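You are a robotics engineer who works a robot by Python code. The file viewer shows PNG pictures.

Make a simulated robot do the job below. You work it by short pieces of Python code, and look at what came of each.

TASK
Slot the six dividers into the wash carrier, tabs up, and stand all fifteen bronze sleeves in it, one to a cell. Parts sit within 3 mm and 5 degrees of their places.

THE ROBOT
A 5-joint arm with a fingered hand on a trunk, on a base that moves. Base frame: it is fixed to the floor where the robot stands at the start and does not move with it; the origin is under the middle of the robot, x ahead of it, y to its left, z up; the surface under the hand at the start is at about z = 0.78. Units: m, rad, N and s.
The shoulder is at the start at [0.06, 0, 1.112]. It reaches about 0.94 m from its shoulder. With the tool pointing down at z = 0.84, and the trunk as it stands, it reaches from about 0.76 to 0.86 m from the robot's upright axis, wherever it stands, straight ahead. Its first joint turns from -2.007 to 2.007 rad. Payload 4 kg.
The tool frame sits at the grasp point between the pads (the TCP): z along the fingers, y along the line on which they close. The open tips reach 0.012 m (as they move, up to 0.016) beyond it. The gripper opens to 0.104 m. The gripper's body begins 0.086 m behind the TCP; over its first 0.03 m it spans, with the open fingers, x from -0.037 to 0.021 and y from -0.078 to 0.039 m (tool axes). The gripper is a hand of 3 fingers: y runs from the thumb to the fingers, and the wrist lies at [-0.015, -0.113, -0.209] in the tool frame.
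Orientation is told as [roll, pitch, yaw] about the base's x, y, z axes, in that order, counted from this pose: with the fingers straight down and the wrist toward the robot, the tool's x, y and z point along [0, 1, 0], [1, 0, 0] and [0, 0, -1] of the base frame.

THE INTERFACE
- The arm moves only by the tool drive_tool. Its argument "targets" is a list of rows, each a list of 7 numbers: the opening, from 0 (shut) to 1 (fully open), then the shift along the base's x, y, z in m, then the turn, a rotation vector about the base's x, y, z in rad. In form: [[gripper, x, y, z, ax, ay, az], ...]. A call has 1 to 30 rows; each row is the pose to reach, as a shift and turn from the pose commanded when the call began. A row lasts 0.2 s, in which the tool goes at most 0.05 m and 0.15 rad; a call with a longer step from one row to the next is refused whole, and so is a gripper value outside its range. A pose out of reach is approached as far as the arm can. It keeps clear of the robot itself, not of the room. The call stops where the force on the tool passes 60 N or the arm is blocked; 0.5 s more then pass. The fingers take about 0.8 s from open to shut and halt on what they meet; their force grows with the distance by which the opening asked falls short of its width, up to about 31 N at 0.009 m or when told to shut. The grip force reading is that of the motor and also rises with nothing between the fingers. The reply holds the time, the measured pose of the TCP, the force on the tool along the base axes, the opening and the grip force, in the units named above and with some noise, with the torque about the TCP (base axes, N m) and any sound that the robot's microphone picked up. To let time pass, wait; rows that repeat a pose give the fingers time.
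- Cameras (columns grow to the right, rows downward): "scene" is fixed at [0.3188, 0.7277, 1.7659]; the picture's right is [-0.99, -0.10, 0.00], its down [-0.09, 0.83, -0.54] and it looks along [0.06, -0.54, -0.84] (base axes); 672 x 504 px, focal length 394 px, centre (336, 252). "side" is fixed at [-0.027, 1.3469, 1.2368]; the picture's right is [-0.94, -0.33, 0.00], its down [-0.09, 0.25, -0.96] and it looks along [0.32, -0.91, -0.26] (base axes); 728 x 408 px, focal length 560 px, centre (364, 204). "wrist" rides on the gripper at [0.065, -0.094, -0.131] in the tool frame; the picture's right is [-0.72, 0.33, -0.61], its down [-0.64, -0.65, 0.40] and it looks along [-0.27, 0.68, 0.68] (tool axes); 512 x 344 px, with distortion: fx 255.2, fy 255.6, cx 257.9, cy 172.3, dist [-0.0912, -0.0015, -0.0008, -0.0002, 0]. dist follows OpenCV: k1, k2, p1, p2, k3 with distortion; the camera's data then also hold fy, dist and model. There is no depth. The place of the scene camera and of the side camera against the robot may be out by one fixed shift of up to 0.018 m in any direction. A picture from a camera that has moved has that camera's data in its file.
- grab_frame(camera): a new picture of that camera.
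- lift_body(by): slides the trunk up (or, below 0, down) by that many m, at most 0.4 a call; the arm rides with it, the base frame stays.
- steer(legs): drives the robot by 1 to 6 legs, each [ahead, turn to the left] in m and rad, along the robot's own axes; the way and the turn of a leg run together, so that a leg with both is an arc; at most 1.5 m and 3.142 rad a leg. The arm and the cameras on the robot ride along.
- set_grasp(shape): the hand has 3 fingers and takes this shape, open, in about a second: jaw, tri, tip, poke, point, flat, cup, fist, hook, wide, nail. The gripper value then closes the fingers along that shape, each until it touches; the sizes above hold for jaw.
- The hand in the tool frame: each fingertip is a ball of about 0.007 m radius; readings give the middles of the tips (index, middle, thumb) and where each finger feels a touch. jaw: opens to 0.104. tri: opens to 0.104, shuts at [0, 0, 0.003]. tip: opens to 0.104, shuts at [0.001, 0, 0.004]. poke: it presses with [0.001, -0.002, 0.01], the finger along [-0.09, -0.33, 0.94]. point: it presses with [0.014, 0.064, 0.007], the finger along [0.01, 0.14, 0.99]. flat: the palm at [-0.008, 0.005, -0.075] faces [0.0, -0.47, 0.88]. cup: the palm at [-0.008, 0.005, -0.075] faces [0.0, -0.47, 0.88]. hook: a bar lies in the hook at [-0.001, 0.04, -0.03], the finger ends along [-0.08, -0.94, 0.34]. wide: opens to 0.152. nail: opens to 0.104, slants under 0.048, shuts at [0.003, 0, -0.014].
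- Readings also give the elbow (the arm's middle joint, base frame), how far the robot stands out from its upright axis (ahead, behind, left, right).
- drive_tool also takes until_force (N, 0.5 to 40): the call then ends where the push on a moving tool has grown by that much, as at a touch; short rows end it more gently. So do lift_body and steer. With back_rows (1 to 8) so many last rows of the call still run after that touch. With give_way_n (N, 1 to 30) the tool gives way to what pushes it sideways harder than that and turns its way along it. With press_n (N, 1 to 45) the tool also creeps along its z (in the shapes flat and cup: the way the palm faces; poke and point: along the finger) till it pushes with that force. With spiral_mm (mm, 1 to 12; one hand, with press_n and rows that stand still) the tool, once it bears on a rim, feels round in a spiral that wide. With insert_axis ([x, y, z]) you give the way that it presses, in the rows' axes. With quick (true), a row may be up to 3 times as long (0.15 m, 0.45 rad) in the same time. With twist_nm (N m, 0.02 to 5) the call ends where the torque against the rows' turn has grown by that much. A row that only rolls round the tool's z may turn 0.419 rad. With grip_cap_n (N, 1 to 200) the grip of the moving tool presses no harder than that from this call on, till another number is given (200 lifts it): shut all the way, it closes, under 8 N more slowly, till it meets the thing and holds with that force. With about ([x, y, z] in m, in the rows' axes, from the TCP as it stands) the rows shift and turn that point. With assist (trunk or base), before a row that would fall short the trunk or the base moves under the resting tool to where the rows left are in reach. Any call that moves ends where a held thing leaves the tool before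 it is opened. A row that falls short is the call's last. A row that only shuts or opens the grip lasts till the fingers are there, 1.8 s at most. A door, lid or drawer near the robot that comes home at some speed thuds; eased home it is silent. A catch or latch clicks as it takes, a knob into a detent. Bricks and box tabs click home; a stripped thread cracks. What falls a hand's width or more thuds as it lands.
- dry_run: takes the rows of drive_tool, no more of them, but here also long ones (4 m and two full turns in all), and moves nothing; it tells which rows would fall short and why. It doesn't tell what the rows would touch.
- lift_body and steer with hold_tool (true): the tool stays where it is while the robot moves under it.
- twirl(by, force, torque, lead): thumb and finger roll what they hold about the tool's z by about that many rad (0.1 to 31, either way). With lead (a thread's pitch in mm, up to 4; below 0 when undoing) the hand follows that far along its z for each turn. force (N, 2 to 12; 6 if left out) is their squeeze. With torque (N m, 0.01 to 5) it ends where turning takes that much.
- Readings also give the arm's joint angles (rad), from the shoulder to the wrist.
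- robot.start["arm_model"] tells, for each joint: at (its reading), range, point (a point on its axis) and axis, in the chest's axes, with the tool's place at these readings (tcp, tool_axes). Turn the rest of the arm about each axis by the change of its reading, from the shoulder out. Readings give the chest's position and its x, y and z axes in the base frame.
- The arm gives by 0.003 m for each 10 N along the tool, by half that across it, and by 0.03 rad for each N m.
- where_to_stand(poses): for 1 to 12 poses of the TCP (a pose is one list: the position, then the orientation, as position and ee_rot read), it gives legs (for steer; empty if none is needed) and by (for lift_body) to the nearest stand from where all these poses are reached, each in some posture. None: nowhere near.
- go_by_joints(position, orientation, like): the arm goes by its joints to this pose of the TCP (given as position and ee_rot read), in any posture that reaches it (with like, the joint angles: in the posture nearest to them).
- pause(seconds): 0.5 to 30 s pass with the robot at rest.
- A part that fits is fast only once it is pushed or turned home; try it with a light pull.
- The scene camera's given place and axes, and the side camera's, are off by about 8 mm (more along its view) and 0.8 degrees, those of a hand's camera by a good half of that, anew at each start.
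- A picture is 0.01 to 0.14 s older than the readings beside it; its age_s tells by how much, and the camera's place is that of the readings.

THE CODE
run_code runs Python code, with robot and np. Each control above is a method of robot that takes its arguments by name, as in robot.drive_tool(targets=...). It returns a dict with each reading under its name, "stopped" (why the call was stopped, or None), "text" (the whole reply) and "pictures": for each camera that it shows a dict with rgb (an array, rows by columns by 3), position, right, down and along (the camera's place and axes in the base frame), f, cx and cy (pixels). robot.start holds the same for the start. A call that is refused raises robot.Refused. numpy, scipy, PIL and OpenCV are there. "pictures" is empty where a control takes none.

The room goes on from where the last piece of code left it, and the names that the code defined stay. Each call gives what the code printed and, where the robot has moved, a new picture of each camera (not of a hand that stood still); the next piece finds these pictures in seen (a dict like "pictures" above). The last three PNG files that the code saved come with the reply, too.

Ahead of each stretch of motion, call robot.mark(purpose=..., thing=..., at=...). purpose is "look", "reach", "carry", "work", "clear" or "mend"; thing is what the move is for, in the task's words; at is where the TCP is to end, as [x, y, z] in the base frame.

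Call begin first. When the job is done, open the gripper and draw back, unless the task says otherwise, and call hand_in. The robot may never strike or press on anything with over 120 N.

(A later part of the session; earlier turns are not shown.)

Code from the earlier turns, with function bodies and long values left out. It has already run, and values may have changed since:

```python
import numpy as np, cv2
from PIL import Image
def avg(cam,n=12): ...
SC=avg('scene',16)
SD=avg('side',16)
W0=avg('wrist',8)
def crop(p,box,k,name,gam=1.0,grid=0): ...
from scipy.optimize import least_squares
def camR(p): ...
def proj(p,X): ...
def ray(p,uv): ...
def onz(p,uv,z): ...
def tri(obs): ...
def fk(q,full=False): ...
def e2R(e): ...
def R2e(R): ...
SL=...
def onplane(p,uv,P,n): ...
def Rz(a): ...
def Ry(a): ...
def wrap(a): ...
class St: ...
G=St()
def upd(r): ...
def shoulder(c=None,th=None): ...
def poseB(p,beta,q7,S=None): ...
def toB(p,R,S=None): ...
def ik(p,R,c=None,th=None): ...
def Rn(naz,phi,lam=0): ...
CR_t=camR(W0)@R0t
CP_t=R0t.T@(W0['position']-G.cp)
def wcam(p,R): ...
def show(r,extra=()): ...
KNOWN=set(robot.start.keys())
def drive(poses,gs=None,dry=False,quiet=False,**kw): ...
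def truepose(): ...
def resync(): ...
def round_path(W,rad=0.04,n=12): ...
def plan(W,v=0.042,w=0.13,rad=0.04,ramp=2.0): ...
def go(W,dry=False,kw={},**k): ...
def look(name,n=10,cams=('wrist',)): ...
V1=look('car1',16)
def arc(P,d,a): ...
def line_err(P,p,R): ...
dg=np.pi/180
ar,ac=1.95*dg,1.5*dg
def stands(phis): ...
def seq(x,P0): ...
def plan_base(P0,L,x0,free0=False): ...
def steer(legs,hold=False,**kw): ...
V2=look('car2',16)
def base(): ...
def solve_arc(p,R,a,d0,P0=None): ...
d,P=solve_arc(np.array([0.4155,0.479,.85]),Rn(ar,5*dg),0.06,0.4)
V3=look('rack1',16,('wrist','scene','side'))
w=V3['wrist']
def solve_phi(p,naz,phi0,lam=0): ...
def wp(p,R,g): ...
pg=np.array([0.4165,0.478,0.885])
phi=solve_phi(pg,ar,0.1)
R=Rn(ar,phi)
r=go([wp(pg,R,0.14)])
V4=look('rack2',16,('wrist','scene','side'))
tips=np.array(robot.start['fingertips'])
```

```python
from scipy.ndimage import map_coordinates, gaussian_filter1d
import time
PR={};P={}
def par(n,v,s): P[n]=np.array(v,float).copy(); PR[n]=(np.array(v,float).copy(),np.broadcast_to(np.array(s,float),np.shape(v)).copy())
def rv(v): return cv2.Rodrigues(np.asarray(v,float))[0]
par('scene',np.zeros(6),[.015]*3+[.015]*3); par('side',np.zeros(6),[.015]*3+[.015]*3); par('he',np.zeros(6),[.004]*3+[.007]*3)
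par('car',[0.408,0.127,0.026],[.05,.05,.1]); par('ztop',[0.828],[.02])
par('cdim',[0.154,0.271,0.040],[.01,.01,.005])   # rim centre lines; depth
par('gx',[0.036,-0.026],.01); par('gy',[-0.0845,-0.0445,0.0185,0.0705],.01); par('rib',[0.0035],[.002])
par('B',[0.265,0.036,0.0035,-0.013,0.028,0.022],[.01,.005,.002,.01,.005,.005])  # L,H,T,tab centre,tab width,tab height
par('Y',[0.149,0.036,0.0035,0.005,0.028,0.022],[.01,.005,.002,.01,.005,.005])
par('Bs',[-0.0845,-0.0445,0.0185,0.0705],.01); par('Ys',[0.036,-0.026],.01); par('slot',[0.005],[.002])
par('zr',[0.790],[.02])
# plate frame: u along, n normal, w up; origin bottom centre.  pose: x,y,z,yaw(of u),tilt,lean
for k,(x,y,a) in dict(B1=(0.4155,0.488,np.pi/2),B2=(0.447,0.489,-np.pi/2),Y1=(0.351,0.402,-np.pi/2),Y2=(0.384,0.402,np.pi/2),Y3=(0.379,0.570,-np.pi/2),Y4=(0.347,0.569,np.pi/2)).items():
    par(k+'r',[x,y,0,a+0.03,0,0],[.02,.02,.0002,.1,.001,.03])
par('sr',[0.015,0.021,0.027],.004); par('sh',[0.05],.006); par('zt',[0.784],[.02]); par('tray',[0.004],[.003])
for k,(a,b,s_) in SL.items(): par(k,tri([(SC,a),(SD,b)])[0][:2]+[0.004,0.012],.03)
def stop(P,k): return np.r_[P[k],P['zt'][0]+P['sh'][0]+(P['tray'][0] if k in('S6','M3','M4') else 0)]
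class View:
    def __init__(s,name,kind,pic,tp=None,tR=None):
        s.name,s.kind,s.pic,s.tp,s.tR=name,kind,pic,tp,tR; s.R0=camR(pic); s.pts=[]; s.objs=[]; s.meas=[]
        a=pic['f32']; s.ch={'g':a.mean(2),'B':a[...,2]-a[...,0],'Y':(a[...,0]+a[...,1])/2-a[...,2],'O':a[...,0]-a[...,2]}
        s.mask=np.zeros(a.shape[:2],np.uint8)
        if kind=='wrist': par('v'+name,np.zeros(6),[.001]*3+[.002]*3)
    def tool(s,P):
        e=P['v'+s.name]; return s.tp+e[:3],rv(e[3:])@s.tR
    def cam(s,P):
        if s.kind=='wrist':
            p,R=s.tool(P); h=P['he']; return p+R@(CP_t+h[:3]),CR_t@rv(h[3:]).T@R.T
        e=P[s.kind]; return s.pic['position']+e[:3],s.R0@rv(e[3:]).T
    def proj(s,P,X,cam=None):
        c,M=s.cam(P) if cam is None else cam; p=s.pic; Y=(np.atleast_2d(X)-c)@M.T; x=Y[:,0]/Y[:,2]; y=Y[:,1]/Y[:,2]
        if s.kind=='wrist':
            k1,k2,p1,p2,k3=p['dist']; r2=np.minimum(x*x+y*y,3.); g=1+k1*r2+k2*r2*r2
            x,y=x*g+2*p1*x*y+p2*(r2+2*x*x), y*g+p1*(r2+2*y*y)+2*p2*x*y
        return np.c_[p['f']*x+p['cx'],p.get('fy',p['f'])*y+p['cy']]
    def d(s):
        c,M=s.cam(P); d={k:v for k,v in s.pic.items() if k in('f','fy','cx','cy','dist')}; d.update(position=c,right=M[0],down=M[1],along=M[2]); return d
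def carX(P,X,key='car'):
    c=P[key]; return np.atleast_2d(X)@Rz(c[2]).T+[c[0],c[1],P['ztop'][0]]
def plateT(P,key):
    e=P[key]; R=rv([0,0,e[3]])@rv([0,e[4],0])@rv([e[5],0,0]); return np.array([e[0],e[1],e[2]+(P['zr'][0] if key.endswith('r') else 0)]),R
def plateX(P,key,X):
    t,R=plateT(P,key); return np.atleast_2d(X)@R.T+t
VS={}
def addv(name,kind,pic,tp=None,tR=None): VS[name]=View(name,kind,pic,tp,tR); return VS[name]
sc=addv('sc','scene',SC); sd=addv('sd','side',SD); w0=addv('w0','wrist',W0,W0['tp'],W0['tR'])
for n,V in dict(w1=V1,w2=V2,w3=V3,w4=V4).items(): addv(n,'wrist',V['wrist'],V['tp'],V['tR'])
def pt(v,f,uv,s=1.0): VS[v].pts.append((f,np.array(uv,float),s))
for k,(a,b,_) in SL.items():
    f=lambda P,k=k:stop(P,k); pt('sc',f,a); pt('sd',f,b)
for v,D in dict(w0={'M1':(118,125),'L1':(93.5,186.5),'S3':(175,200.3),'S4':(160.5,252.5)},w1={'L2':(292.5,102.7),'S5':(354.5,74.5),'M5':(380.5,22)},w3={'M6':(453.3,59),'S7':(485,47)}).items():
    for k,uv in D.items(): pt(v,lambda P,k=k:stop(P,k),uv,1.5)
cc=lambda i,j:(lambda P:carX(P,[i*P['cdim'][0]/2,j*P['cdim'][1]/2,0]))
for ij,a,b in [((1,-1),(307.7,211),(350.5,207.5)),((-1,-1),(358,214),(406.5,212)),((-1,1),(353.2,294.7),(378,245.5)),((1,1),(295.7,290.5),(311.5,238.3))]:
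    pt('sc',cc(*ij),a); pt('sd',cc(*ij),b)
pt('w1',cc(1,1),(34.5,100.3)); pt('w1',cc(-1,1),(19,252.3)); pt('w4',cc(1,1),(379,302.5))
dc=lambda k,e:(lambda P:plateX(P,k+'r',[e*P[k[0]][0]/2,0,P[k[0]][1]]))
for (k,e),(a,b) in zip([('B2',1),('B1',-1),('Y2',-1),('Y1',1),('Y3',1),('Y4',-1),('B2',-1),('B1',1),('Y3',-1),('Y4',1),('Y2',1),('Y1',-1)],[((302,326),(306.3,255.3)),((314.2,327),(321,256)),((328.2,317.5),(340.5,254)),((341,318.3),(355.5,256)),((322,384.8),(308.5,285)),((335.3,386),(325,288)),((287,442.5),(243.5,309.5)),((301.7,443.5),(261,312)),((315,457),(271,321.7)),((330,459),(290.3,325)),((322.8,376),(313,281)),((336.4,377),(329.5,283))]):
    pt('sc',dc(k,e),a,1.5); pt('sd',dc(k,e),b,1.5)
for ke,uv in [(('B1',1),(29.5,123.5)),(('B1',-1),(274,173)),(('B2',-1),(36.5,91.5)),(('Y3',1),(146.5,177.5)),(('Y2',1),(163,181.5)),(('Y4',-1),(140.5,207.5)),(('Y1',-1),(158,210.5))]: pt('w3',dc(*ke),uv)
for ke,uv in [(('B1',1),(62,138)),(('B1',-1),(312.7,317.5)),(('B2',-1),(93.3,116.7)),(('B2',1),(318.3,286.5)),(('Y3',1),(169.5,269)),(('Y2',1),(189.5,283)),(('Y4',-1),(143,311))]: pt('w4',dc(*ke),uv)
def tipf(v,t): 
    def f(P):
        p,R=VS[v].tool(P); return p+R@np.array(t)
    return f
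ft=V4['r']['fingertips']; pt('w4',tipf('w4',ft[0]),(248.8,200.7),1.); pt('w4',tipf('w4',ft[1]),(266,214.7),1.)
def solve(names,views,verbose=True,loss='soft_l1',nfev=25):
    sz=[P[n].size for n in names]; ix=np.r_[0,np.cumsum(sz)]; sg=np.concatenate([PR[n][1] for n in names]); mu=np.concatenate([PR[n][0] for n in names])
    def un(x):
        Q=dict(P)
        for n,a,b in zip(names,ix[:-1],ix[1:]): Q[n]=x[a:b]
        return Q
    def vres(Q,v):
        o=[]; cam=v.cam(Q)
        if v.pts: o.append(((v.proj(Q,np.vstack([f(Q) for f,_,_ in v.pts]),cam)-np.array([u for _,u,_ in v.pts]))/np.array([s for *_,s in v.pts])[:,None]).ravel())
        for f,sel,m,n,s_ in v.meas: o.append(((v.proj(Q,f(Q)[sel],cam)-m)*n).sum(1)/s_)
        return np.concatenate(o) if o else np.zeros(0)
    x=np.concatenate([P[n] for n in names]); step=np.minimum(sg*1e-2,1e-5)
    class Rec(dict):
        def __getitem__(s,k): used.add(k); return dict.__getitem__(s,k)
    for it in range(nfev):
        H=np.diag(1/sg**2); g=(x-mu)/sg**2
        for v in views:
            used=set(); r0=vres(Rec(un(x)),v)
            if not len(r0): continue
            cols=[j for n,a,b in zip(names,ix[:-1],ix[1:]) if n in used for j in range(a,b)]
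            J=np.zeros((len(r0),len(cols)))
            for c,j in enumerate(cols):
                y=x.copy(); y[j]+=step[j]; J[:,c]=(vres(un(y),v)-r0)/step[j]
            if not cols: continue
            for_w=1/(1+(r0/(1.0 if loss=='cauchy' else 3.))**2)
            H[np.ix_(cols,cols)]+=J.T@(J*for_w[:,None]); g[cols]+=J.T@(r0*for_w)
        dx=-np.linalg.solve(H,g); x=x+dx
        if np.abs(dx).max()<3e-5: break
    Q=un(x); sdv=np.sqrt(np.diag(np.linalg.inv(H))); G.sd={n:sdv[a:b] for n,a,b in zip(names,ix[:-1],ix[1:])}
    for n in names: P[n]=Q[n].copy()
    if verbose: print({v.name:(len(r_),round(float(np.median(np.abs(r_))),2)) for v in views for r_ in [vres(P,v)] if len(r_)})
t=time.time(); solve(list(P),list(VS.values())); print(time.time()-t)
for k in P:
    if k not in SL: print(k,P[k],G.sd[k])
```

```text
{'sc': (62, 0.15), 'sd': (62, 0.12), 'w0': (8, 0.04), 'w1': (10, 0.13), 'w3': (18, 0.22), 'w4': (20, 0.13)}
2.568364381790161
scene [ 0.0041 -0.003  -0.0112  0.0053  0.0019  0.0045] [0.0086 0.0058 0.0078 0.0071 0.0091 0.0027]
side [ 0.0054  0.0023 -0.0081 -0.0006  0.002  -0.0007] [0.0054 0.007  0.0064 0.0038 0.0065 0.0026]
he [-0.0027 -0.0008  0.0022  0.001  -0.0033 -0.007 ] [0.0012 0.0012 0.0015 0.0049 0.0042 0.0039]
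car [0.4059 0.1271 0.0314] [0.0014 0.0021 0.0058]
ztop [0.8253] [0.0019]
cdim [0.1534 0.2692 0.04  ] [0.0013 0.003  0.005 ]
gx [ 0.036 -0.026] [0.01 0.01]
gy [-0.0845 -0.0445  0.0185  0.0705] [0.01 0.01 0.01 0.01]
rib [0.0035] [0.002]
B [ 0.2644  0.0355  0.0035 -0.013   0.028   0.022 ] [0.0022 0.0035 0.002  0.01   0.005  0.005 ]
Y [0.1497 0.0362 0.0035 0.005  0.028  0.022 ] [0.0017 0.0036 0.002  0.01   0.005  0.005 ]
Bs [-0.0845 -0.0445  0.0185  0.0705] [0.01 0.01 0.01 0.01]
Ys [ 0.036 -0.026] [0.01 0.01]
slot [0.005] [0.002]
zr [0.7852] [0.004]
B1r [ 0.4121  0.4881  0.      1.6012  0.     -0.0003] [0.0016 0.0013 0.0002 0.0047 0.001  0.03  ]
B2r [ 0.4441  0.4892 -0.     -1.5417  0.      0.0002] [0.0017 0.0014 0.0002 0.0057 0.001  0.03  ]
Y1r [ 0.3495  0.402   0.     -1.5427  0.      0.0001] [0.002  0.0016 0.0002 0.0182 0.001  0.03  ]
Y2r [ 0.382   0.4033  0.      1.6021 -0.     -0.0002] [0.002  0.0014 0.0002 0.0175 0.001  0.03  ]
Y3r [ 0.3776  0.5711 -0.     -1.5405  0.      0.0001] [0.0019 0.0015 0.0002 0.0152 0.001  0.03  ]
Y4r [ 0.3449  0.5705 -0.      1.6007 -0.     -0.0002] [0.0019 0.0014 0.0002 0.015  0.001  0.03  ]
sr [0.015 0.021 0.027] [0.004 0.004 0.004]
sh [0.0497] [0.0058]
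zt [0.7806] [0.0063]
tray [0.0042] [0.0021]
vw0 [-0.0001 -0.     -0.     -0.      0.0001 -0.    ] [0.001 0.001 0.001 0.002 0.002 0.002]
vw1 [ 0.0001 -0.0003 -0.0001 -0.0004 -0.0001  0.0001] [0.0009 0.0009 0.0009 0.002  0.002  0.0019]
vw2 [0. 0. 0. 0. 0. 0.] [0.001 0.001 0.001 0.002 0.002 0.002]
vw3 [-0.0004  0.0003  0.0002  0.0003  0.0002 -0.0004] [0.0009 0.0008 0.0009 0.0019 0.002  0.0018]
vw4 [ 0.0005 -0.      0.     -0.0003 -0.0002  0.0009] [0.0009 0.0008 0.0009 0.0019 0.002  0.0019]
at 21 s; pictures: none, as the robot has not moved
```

```python
HAND_OPEN=np.array([(258,158),(292,128),(330,112),(340,100),(512,130),(512,344),(395,344),(380,245),(300,292),(258,305),(250,322),(205,335),(190,310),(212,275),(250,252),(275,190)])
HAND_SHUT=np.array([(234,196),(252,172),(285,138),(330,112),(340,100),(512,130),(512,344),(425,344),(380,240),(335,262),(295,278),(250,272),(226,258),(220,240),(236,226)])
def setmask(v,poly): v.mask[:]=0; cv2.fillPoly(v.mask,[np.array(poly,np.int32)],1)
for n in('w0','w1','w2','w3'): setmask(VS[n],HAND_OPEN)
setmask(VS['w4'],HAND_SHUT)
def seg(a,b,n): return np.array(a,float)+(np.array(b,float)-np.array(a,float))*((np.arange(n)+.5)/n)[:,None]
def plate_edges(P,t):
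    L,H,T,tc,tw,th=P[t]; sl=np.sort(P[t+'s']); hw=P['slot'][0]/2; E=[]
    def add(a,b,n,m): E.append((seg(a,b,n),m))
    g=0.004; top=[-L/2+.002]; bot=[-L/2+.006]
    cuts=sorted([(s-hw-g,s+hw+g) for s in sl]) if True else []
    def spans(a,b,cuts):
        o=[];x=a
        for c,d in sorted(cuts): o.append((x,c)); x=d
        return o+[(x,b)]
    tabcut=[(tc-tw/2-.003,tc+tw/2+.003)]
    for a,b in spans(-L/2+.003,L/2-.003,(cuts if t=='B' else [])+tabcut): add((a,H),(b,H),5 if t=='B' else 7,(0,1))
    for a,b in spans(-L/2+.007,L/2-.007,(cuts if t=='Y' else [])): add((a,0),(b,0),30 if t=='B' else 6,(0,-1))
    for e in(-1,1):
        add((e*L/2,.008),(e*L/2,H-.004),6,(e,0)); add((tc+e*tw/2,H+.004),(tc+e*tw/2,H+th-.004),3,(e,0))
        for s in sl:
            if t=='B': add((s-e*hw,H*.68),(s-e*hw,H-.004),2,(e,0))
            else: add((s-e*hw,.004),(s-e*hw,H*.32),2,(e,0))
    add((tc-tw/2+.004,H+th),(tc+tw/2-.004,H+th),4,(0,1))
    X=np.vstack([a for a,m in E]); M=np.vstack([np.tile(m,(len(a),1)) for a,m in E]).astype(float)
    return np.c_[X[:,0],np.zeros(len(X)),X[:,1]],np.c_[M[:,0],np.zeros(len(X)),M[:,1]]
def profile(v,ch,uv,n,rng,st=0.25,along=1.0):
    s=np.arange(-rng,rng+1e-6,st); t=np.c_[-n[:,1],n[:,0]]; o=0
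    for a in(-along,0,along):
        Q=uv[:,None,:]+n[:,None,:]*s[None,:,None]+a*t[:,None,:]
        o=o+map_coordinates(v.ch[ch],[Q[...,1],Q[...,0]],order=1,mode='nearest')/3
    return s,o
def normals(v,X,T,M=None):
    uv=v.proj(P,X); t=v.proj(P,X+T*1e-4)-uv; tl=np.linalg.norm(t,axis=1); t/=tl[:,None]+1e-12; n=np.c_[-t[:,1],t[:,0]]
    if M is not None: n*=np.sign(((v.proj(P,X+M*1e-4)-uv)*n).sum(1)+1e-12)[:,None]
    h,w_=v.mask.shape; c,Mx=v.cam(P); ok=(uv[:,0]>4)&(uv[:,0]<w_-5)&(uv[:,1]>4)&(uv[:,1]<h-5)&((X-c)@Mx[2]>0.03)&(np.linalg.norm((X-c)@Mx[:2].T,axis=1)<1.6*((X-c)@Mx[2]))
    ok&=v.mask[np.clip(uv[:,1].round().astype(int),0,h-1),np.clip(uv[:,0].round().astype(int),0,w_-1)]==0
    return uv,n,ok
def peak(s,g,lim):
    g=np.where(np.abs(s)[None]<=lim,g,-1e9); i=np.clip(g.argmax(1),1,len(s)-2); k=np.arange(len(g)); a,b,c=g[k,i-1],g[k,i],g[k,i+1]
    ok=(a>-1e8)&(c>-1e8)&(b>=a)&(b>=c); den=np.where(ok,a-2*b+c-1e-9,-1)
    return s[i]+np.where(ok,.5*(a-c)/den,0)*(s[1]-s[0]),b,ok
def meas_edge(v,f,T,M,ch,rng,thr,sig,sel=None,outmax=None):
    X=f(P); uv,n,ok=normals(v,X,T,M)
    if sel is not None: ok&=sel
    s,I=profile(v,ch,uv,n,rng+3); g=-gaussian_filter1d(I,2,axis=1,order=1)/0.25
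    o,b,k=peak(s,g,rng); ok&=k&(b>thr)
    if outmax is not None:
        out=np.array([np.interp(oo+2.2,s,ii) for oo,ii in zip(o,I)]); inn=np.array([np.interp(oo-1.5,s,ii) for oo,ii in zip(o,I)]); ok&=(out<outmax)&(inn>outmax)
    i=np.where(ok)[0]
    if len(i): v.meas.append((f,i,uv[i]+n[i]*o[i,None],n[i],sig))
def plate_poly(P,t):
    L,H,T,tc,tw,th=P[t]; return np.array([(-L/2,0),(L/2,0),(L/2,H),(tc+tw/2,H),(tc+tw/2,H+th),(tc-tw/2,H+th),(tc-tw/2,H),(-L/2,H)])
def hidden_by_plate(c,X,key,mg=0.002):
    t,R=plateT(P,key); a=(c-t)@R; B=(X-t)@R; L,H,T,tc,tw,th=P[key[0]]; hid=np.zeros(len(X),bool)
    for y in(-T/2-mg/2,T/2+mg/2):
        k=(y-a[1])/(B[:,1]-a[1]+1e-12); Q=a+(B-a)*k[:,None]
        hid|=(k>0)&(k<1)&(Q[:,2]>-mg)&(((np.abs(Q[:,0])<L/2+mg)&(Q[:,2]<H+mg))|((np.abs(Q[:,0]-tc)<tw/2+mg)&(Q[:,2]<H+th+mg)))
    return hid
def hidden_by_car(c,X,key='car',mg=0.001):
    k=P[key]; o=np.array([k[0],k[1],P['ztop'][0]]); a=(c-o)@Rz(k[2]); B=(X-o)@Rz(k[2]); hid=np.zeros(len(X),bool); D=P['cdim'][:2]/2
    for ax in(0,1):
        for sg in(-1,1):
            for dd in(-.0015,.0015):
                t=(sg*(D[ax]+dd)-a[ax])/(B[:,ax]-a[ax]+1e-12); Q=a+(B-a)*t[:,None]
                hid|=(t>0)&(t<1)&(Q[:,2]<mg)&(Q[:,2]>-.045)&(np.abs(Q[:,1-ax])<D[1-ax]+.002)
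    return hid
def m_plate(v,key,rng,others=(),car=None,sig=0.5):
    t=key[0]; X,M=plate_edges(P,t); o,R=plateT(P,key); c=v.cam(P)[0]; cl=(c-o)@R
    vis=((cl-X)*M).sum(1)>0; side=np.where(vis,-1.,1.)*np.sign(cl[1])
    def f(P):
        X,_=plate_edges(P,t); X[:,1]=side*P[t][2]/2; return plateX(P,key,X)
    T=np.c_[M[:,2],M[:,1],-M[:,0]]; Xw=f(P); sel=np.ones(len(X),bool)
    Mw=M@R.T
    if abs(cl[1])<0.012:  # edge-on
        sel&=M[:,2]>0.5; Mw=Mw*0+side[:,None]*R[:,1]
    inner=(np.abs(M[:,0])>.5)&(np.abs(X[:,0])<P[t][0]/2-.01)&(X[:,2]<P[t][1])
    d=cl-X; sel&=~inner|((v.kind=='wrist')&(np.abs(d[:,0]/d[:,1])<0.55))
    for k in others: sel&=~hidden_by_plate(c,Xw,k)
    if car: sel&=~hidden_by_car(c,Xw,car)
    meas_edge(v,f,T@R.T,Mw,t,rng,4 if v.kind=='wrist' else 7,sig,sel,outmax=22 if t=='B' else 42)
def m_rim(v,rng,key='car',others=(),sig=0.5):
    def f(P):
        a,b=P['cdim'][:2]/2
        return carX(P,np.vstack([seg((e*a,-b+.006,0),(e*a,b-.006,0),24) for e in(-1,1)]+[seg((s*.037,e*b,0),(s*(a-.006),e*b,0),6) for e in(-1,1) for s in(-1,1)]),key)
    T=np.array([[0,1,0]]*48+[[1,0,0]]*24,float)@Rz(P[key][2]).T; X=f(P); uv,n,ok=normals(v,X,T); c=v.cam(P)[0]
    for k in others: ok&=~hidden_by_plate(c,X,k,.004)
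    s,I=profile(v,'g',uv,n,rng+6); g=gaussian_filter1d(I,2,axis=1,order=1)/.25; h=-gaussian_filter1d(I,4,axis=1,order=2)
    o,b,k=peak(s,h,rng); ok&=k; mid=np.zeros(len(X))
    for i in np.where(ok)[0]:
        a1,b1,k1=peak(s-o[i]+1.75,g[i:i+1],1.76); a2,b2,k2=peak(s-o[i]-1.75,-g[i:i+1],1.76)
        ok[i]=k1[0] and k2[0] and min(b1[0],b2[0])>4 and min(b1[0],b2[0])>.3*max(b1[0],b2[0]); mid[i]=o[i]+(a1[0]+a2[0])/2
    i=np.where(ok)[0]
    if len(i): v.meas.append((f,i,uv[i]+n[i]*mid[i,None],n[i],sig))
def ribs(P):
    a,b=P['cdim'][:2]/2-P['rib'][0]
    return np.array([(x,e*b) for x in P['gx'] for e in(-1,1)]+[(e*a,y) for y in P['gy'] for e in(-1,1)])
def m_ribs(v,rng,key='car',others=(),skip=(),sig=0.6):
    zs=np.array([-.008,-.014,-.02,-.026,-.032])
    f=lambda P:carX(P,np.array([(x,y,z) for x,y in ribs(P) for z in zs]),key)
    X=f(P); T=np.tile([0,0,1.],(len(X),1)); uv,n,ok=normals(v,X,T); c=v.cam(P)[0]
    ok&=~hidden_by_car(c,X,key,.004)
    for k in others: ok&=~hidden_by_plate(c,X,k,.006)
    ln=np.linalg.norm(v.proj(P,X+[0,0,.03])-uv,axis=1); ok&=ln>(7 if v.kind=='wrist' else 5)
    wv=np.repeat(np.array([[1,0,0]]*4+[[0,1,0]]*8,float)@Rz(P[key][2]).T,len(zs),0); dv=np.cross(wv,[0,0,1.])
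    hw=np.abs(((v.proj(P,X+wv*.0047)-uv)*n).sum(1))+np.abs(((v.proj(P,X+dv*.002)-uv)*n).sum(1))+1.5
    s,I=profile(v,'g',uv,n,rng+16,along=.5); mid=np.zeros(len(X))
    for i in np.where(ok)[0]:
        if i//len(zs) in skip: ok[i]=False; continue
        m=np.abs(s)<hw[i]+rng; lo=I[i][m].min(); bg=min(np.interp(-hw[i]-rng,s,I[i]),np.interp(hw[i]+rng,s,I[i]))
        if bg-lo<18 or lo>.62*bg: ok[i]=False; continue
        d=(I[i]<lo+.5*(bg-lo))&m; ss=s[d]; mid[i]=(ss.min()+ss.max())/2; wdt=(ss.max()-ss.min())/2
        ok[i]=abs(wdt-(hw[i]-1.5))<max(.9,.25*hw[i])
    i=np.where(ok)[0]
    if len(i): v.meas.append((f,i,uv[i]+n[i]*mid[i,None],n[i],sig))
SZ={'S':0,'M':1,'L':2}
def hidden_by_sleeves(c,X,keys,mg=.003):
    hid=np.zeros(len(X),bool)
    for k in keys:
        t=stop(P,k); r_=P['sr'][SZ[k[0]]]+mg
        for z in np.linspace(t[2]+mg,t[2]-P['sh'][0],12):
            u=(z-c[2])/(X[:,2]-c[2]); Q=c+(X-c)*u[:,None]; hid|=(u>0)&(np.linalg.norm(Q[:,:2]-t[:2],axis=1)<r_)
    return hid
def m_sleeve(v,k,rng,others=(),sig=0.6,top=None):
    tf=top or (lambda P:stop(P,k)); t=tf(P); c=v.cam(P)[0]; d=c[:2]-t[:2]; a0=np.arctan2(d[1],d[0]); r_=P['sr'][SZ[k[0]]]; D=np.linalg.norm(d)
    al=np.arccos(min(1,r_/D)); A=np.r_[a0+np.linspace(al+.15,2*np.pi-al-.15,10),a0+np.linspace(-al+.15,al-.15,8),[a0+al]*4,[a0-al]*4]
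    hh=np.r_[np.zeros(10),np.ones(8),[.2,.4,.6,.8]*2]; U=np.c_[np.cos(A),np.sin(A),0*A]
    f=lambda P:tf(P)+U*P['sr'][SZ[k[0]]]-np.outer(hh,[0,0,P['sh'][0]])
    T=np.c_[-U[:,1],U[:,0],0*A]; T[18:]=[0,0,1]; sel=~hidden_by_sleeves(c,f(P),[o for o in others if o!=k])&~hidden_by_car(c,f(P))
    if D<r_*1.3: sel[10:]=False
    meas_edge(v,f,T,U,'O',rng,4 if v.kind=='wrist' else 7,sig,sel,outmax=38)
RACK=[k+'r' for k in('B1','B2','Y1','Y2','Y3','Y4')]
def remeasure(v,rng):
    v.meas=[]
    for fn in v.objs: fn(v,rng)
for n in('sc','sd','w3','w4'): VS[n].objs+=[lambda v,g,k=k:m_plate(v,k,g,[o for o in RACK if o!=k]) for k in RACK]
for n in('sc','sd','w1','w2','w4'): VS[n].objs+=[m_rim,m_ribs]
for n in('sc','sd','w0','w1','w2','w3'): VS[n].objs+=[lambda v,g,k=k:m_sleeve(v,k,g,list(SL)) for k in SL]
def overlay(v,box,k,name,gam=.8):
    a=crop(v.pic,box,k,None,gam=gam,grid=20)
    for f,sel,m,n,s_ in v.meas:
        for u,mm in zip(v.proj(P,f(P)[sel]),m):
            cv2.circle(a,tuple(((mm-box[:2]+.5)*k).astype(int).tolist()),2,(0,255,0),-1); cv2.circle(a,tuple(((u-box[:2]+.5)*k).astype(int).tolist()),1,(255,0,0),-1)
    if name: Image.fromarray(a).save(name)
    return a
t=time.time()
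for rng in(3,2,1.5):
    for v in VS.values(): remeasure(v,rng if v.kind=='wrist' else 1.5)
    solve(list(P),list(VS.values()),loss='cauchy',nfev=6)
print(time.time()-t)
for k in P:
    if k not in SL: print(k,P[k],G.sd[k])
overlay(VS['w4'],(0,100,420,344),3,'a.png'); overlay(VS['w1'],(0,0,512,300),3,'b.png'); overlay(VS['sd'],(230,165,420,345),6,'c.png')
```

```text
{'sc': (874, 0.35), 'sd': (486, 0.27), 'w0': (134, 0.43), 'w1': (268, 0.19), 'w2': (258, 0.22), 'w3': (305, 0.25), 'w4': (273, 0.23)}
{'sc': (882, 0.33), 'sd': (492, 0.26), 'w0': (135, 0.41), 'w1': (269, 0.21), 'w2': (257, 0.23), 'w3': (288, 0.22), 'w4': (264, 0.22)}
{'sc': (882, 0.33), 'sd': (493, 0.25), 'w0': (133, 0.4), 'w1': (268, 0.21), 'w2': (255, 0.22), 'w3': (276, 0.21), 'w4': (261, 0.2)}
43.5363347530365
scene [ 0.0026 -0.0024 -0.0122  0.0056  0.0015  0.0066] [0.0027 0.0019 0.0025 0.0019 0.0027 0.0014]
side [ 0.0073  0.0001 -0.0077 -0.0002  0.0048 -0.0003] [0.0022 0.0027 0.0021 0.0008 0.002  0.0014]
he [-0.0045  0.0003  0.0031  0.0019  0.0016 -0.0105] [0.0007 0.0009 0.0011 0.0016 0.0014 0.0017]
car [0.406  0.1288 0.0304] [0.0007 0.0009 0.0016]
ztop [0.8252] [0.0014]
cdim [0.1535 0.2665 0.04  ] [0.0003 0.0007 0.005 ]
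gx [ 0.0378 -0.0249] [0.0002 0.0002]
gy [-0.0837 -0.0446  0.019   0.0699] [0.0004 0.0004 0.0003 0.0004]
rib [0.0038] [0.0002]
B [ 0.2619  0.0339  0.0045 -0.0119  0.0286  0.0222] [0.0008 0.0004 0.0002 0.0002 0.0003 0.0004]
Y [0.1482 0.0339 0.0043 0.0062 0.0291 0.0219] [0.0006 0.0004 0.0001 0.0002 0.0006 0.0003]
Bs [-0.0825 -0.0435  0.0198  0.0701] [0.0005 0.0004 0.0003 0.0005]
Ys [ 0.0365 -0.0159] [0.0005 0.0092]
slot [0.0054] [0.0005]
zr [0.7878] [0.0015]
B1r [ 0.412   0.4882  0.0001  1.6012 -0.0001 -0.0026] [0.0008 0.001  0.0002 0.0016 0.0009 0.0047]
B2r [ 0.4442  0.4893 -0.0002 -1.5394  0.0001  0.0096] [0.0009 0.001  0.0002 0.0017 0.0009 0.0055]
Y1r [ 0.3489  0.4029  0.0001 -1.5405  0.     -0.0319] [0.0008 0.001  0.0002 0.0026 0.001  0.0062]
Y2r [0.3818 0.4026 0.0001 1.598  0.0001 0.0092] [0.0008 0.001  0.0002 0.0027 0.001  0.0052]
Y3r [ 0.3772  0.5709  0.0001 -1.54   -0.0001  0.0016] [0.0009 0.0011 0.0002 0.0021 0.001  0.0042]
Y4r [ 0.3452  0.5701 -0.0001  1.601  -0.0001 -0.0051] [0.0009 0.0011 0.0002 0.0022 0.001  0.0041]
sr [0.0154 0.0213 0.0277] [0.0001 0.0001 0.0001]
sh [0.0482] [0.0002]
zt [0.7803] [0.0015]
tray [0.0056] [0.0007]
vw0 [-0.0004 -0.0008  0.0001 -0.0016 -0.0006  0.0006] [0.0009 0.0009 0.0008 0.0019 0.0018 0.0016]
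vw1 [ 0.0004  0.0001  0.0004 -0.0005 -0.0009 -0.0002] [0.0006 0.0006 0.0005 0.0013 0.0015 0.001 ]
vw2 [ 0.0003  0.0009 -0.0003  0.0004 -0.0008  0.0012] [0.0006 0.0006 0.0005 0.0013 0.0015 0.001 ]
vw3 [-0.0007  0.0001 -0.0006 -0.0001  0.0005 -0.0008] [0.0007 0.0007 0.0006 0.0015 0.0017 0.0011]
vw4 [ 0.0004 -0.0003  0.0004  0.0009  0.0026  0.0002] [0.0009 0.0007 0.0006 0.0015 0.0017 0.0012]
at 21 s; pictures: a.png, b.png, c.png
```

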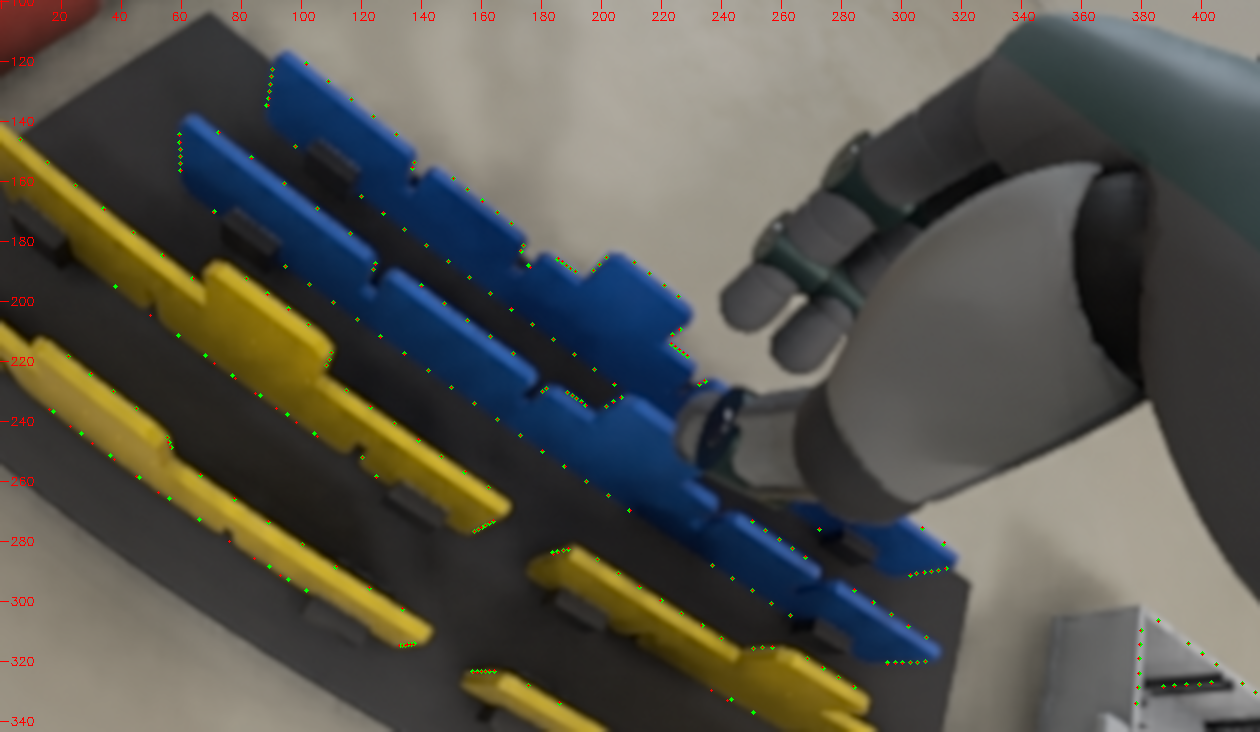

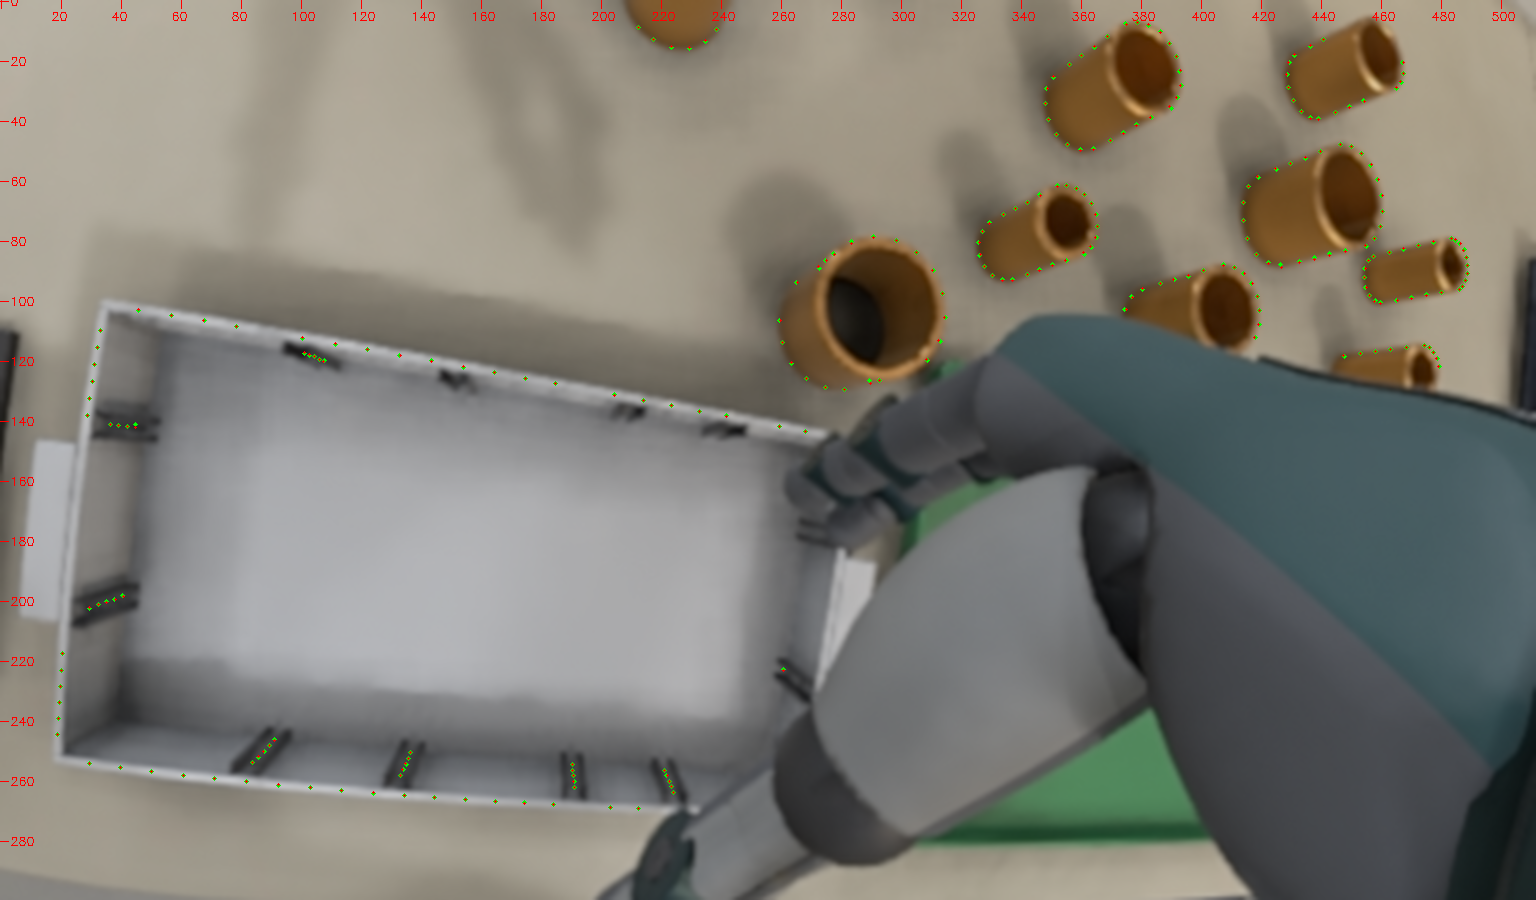

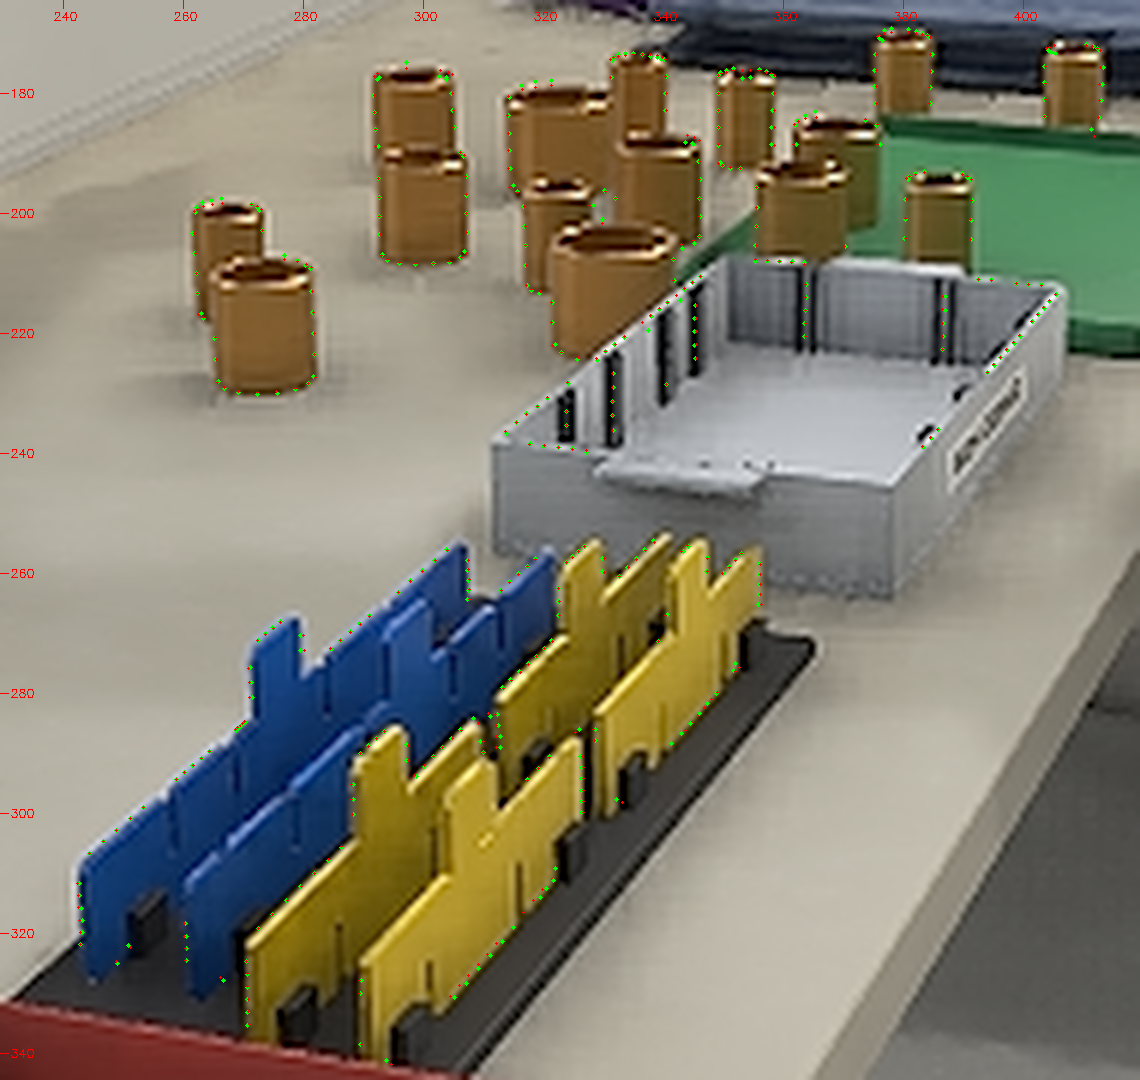

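```python
P['Ys']=np.array([0.0372,-0.025]); PR['Ys']=(P['Ys'].copy(),np.array([.0005,.0005]))
tp,tR=VS['w4'].tool(P); print(tp,R2e(tR)); print('tips in side',VS['sd'].proj(P,tp+np.array(ft)@tR.T))
def tabgrasp(key,flip,phi0,dz=0.006,du=0.0,phi=None):
    t=key[0]; L,H,T,tc,tw,th=P[t]; X=plateX(P,key,[tc+du,0,H+th-dz])[0]
    yaw=P[key][3]; naz=wrap(yaw-np.pi/2)
    if np.cos(naz)<0: naz=wrap(naz+np.pi)
    if flip: naz=naz+np.pi
    fix=phi is not None
    if not fix: phi=phi0
    for i in range(3):
        R=Rn(naz,phi); c=R@np.array([-0.0022,-0.001,0.004]); p=X-c*[1,1,0]
        if not fix: phi=solve_phi(p,naz,phi)
    return p,Rn(naz,phi),phi
pg,Rg,phi=tabgrasp('B1r',0,0.08); print(pg,phi/dg)
G.cp,G.cR=tp,tR
robot.mark(purpose='reach',thing='blue divider',at=list(map(float,pg)))
r=go([wp(pg+[0,0,.025],Rg,0.14),wp(pg,Rg,0.14)],v=0.02,rad=0.01,kw=dict(until_force=8))
print(truepose()[0],R2e(truepose()[1]),R2e(Rg))
V5=look('g1',10,('wrist','side'))
crop(V5['side'],(255,200,365,320),8,'a.png',grid=10,gam=.8); crop(V5['wrist'],(160,140,330,300),6,'b.png',grid=10,gam=.65)
```

```text
[0.4166 0.479  0.8846] [0.076  0.0031 0.0395]
tips in side [[285.3419 249.1152]
 [289.0637 246.2711]
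 [301.4806 248.9091]]
[0.4132 0.4783 0.838 ] 4.5674766671054545
{"joints allow a turn about the tool's z of": [0.0, 0.0]}
{'stopped': None, 'time': 24.0, 'position': [0.4108, 0.4792, 0.8366], 'ee_rot': [0.079, -0.007, 0.032], 'wrist_force': [-0.7, 0.0, 0.0], 'moment': [-0.01, -0.03, 0.0], 'grip_width': 0.0142, 'grip_force': 0.1}
[0.4115 0.4792 0.8363] [ 0.0812 -0.0056  0.0333] [0.0797 0.     0.0304]
at 24 s; pictures: scene, wrist, side, a.png, b.png
```

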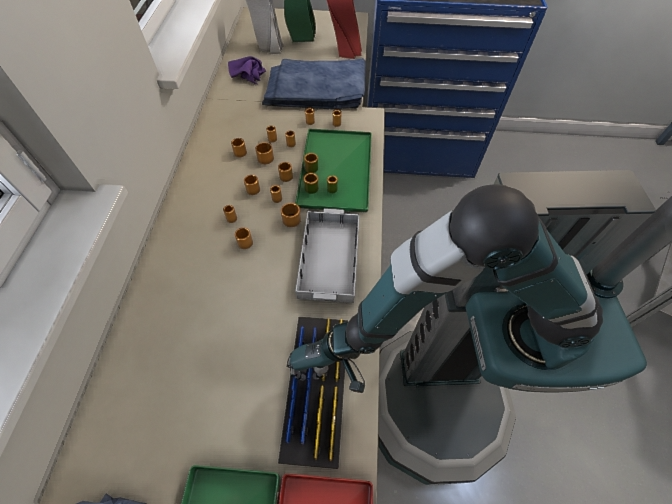

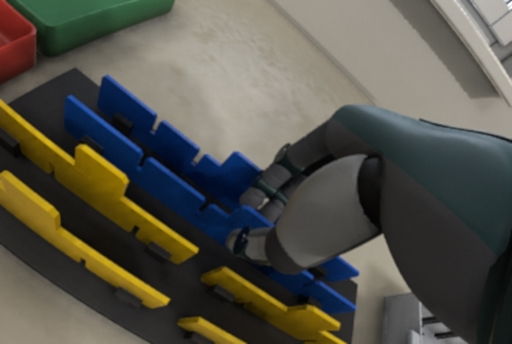

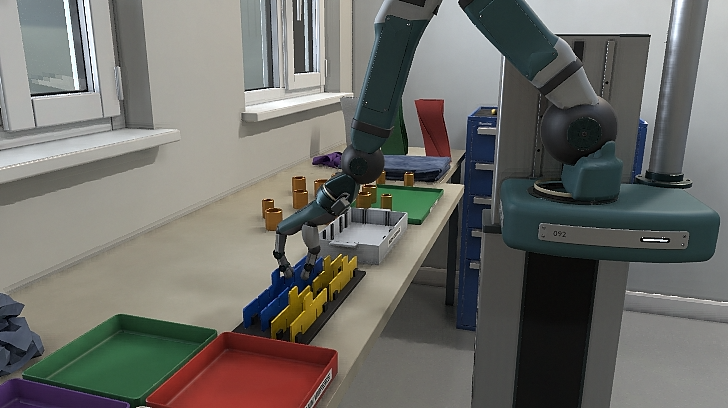

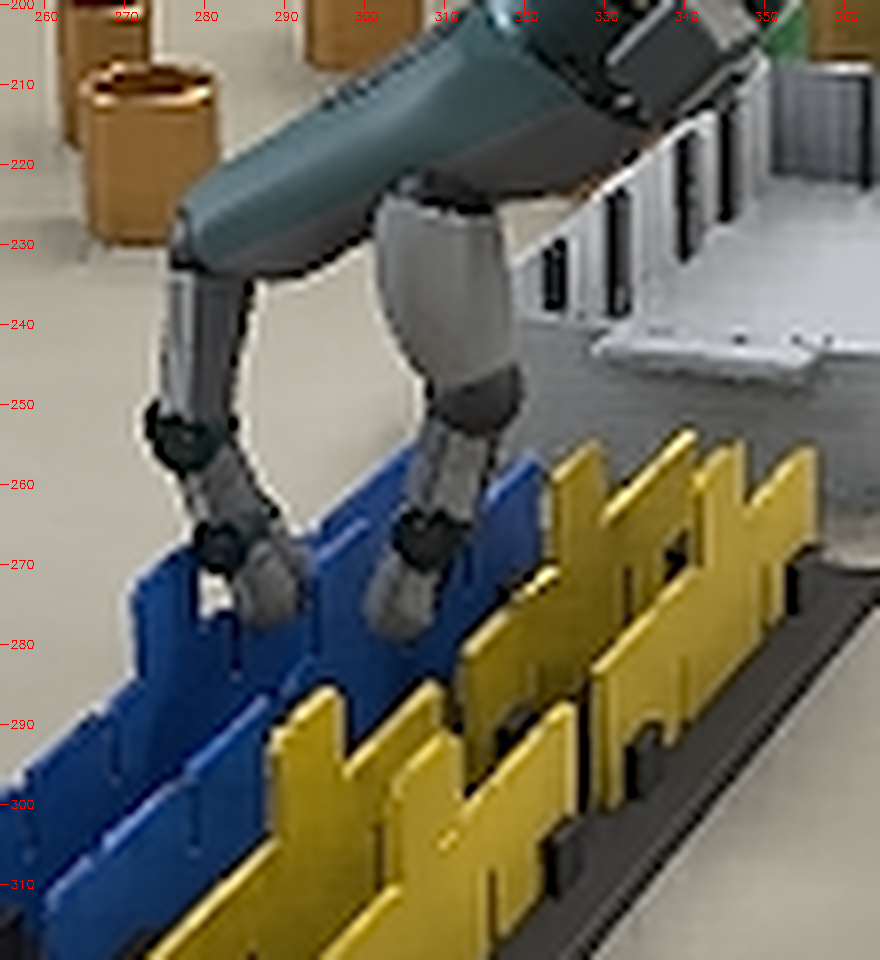

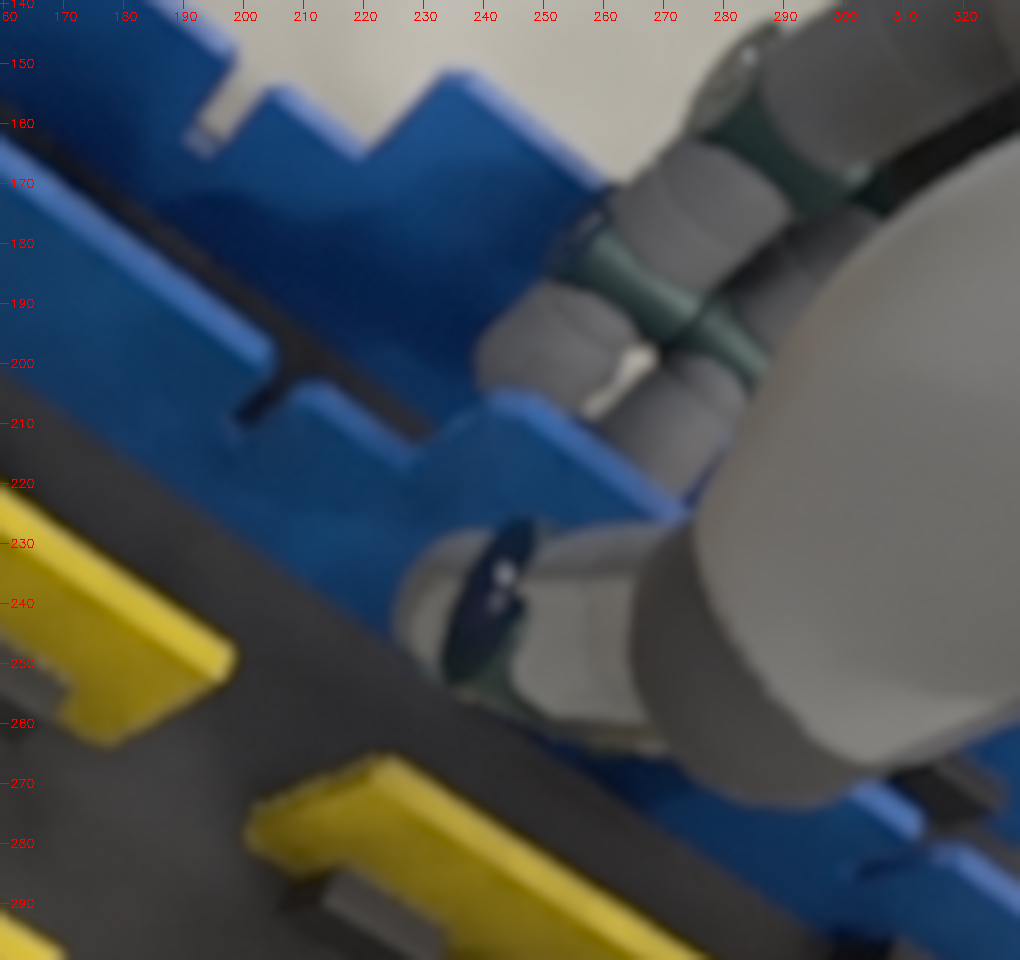

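```python
def wview(name,V,objs,mask=HAND_SHUT,extra=(),rngs=(4,2.5,1.5),verbose=False):
    v=addv(name,'wrist',V['wrist'],V['tp'],V['tR']); setmask(v,mask); v.objs=list(objs)
    for g in rngs:
        remeasure(v,g); solve(['v'+name]+list(extra),[v],loss='cauchy',nfev=6,verbose=verbose or g==rngs[-1])
    return v
def rackobjs(): return [lambda v,g,k=k,o=[o for o in RACK if o!=k]:m_plate(v,k,g,o) for k in RACK]
v=wview('w5',V5,rackobjs()); tp,tR=v.tool(P); print(P['vw5'],tp,R2e(tR))
L,H,T,tc,tw,th=P['B']; print('tab top corners in tool',(plateX(P,'B1r',[[tc-tw/2,0,H+th],[tc+tw/2,0,H+th]])-tp)@tR, V5['r']['fingertips'])
```

```text
{'w5': (211, 0.39)}
[ 0.0005  0.0003  0.0004 -0.0005 -0.0005 -0.0008] [0.412  0.4795 0.8367] [ 0.0807 -0.0061  0.0326]
tab top corners in tool [[-0.0168  0.0001 -0.0087]
 [ 0.0117  0.0001 -0.0064]] [[0.0053, 0.0142, 0.0035], [-0.0111, 0.0139, 0.0039], [0.0002, -0.0157, 0.0029]]
at 24 s; pictures: none, as the robot has not moved
```

```python
G.cp,G.cR=tp,tR
def grip(g,**kw):
    r=robot.drive_tool(targets=[[float(g),0,0,0,0,0,0]],**kw); upd(r); G.g=g; show(r,('fingertips',)); 
    print({k:v for k,v in r.items() if k not in KNOWN and 'joints allow' not in k}); return r
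KNOWN.add("joints allow a turn about the tool's z of")
r=grip(0.0,grip_cap_n=25)
def hold_wp(dp):
    b,q7,_=toB(G.cp,G.cR); return [*(G.cp+dp),b,q7,G.g]
robot.mark(purpose='carry',thing='blue divider',at=list(map(float,G.cp+[0,0,.075])))
r=drive([(G.cp+[0,0,z],G.cR) for z in (0.005,0.014,0.03,0.052,0.068,0.075)]); print(r['fingertips'])
V6=look('h1',12,('wrist','side','scene'))
crop(V6['side'],(230,170,365,350),6,'a.png',grid=10,gam=.8)
```

```text
{'stopped': None, 'time': 25.1, 'position': [0.4109, 0.4793, 0.8367], 'ee_rot': [0.079, -0.007, 0.032], 'wrist_force': [0.1, -0.2, 0.0], 'moment': [-0.04, -0.01, 0.01], 'grip_width': 0.0002, 'grip_force': 25.4, 'fingertips': [[0.0082, 0.0068, 0.0042], [-0.0105, 0.0072, 0.0039], [-0.0002, -0.0058, 0.0022]]}
{'mean force': [0.06, -0.06, 0.26], 'touch': [[0.0074, 0.0025, 0.0038], [-0.0109, 0.0005, 0.0038], [0.0001, -0.001, 0.0035]]}
{'touch': [[0.0082, 0.0024, 0.0038], [-0.0109, 0.0019, 0.0043], [0.0007, -0.001, 0.0026]]}
{'stopped': None, 'time': 26.8, 'position': [0.4106, 0.4789, 0.9141], 'ee_rot': [0.081, -0.005, 0.031], 'wrist_force': [-0.5, 0.5, -0.8], 'moment': [0.03, -0.01, -0.04], 'grip_width': 0.0002, 'grip_force': 25.6}
[[0.0082, 0.0068, 0.0042], [-0.0105, 0.0072, 0.0039], [0.0017, -0.005, 0.0033]]
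at 27 s; pictures: scene, wrist, side, a.png
```

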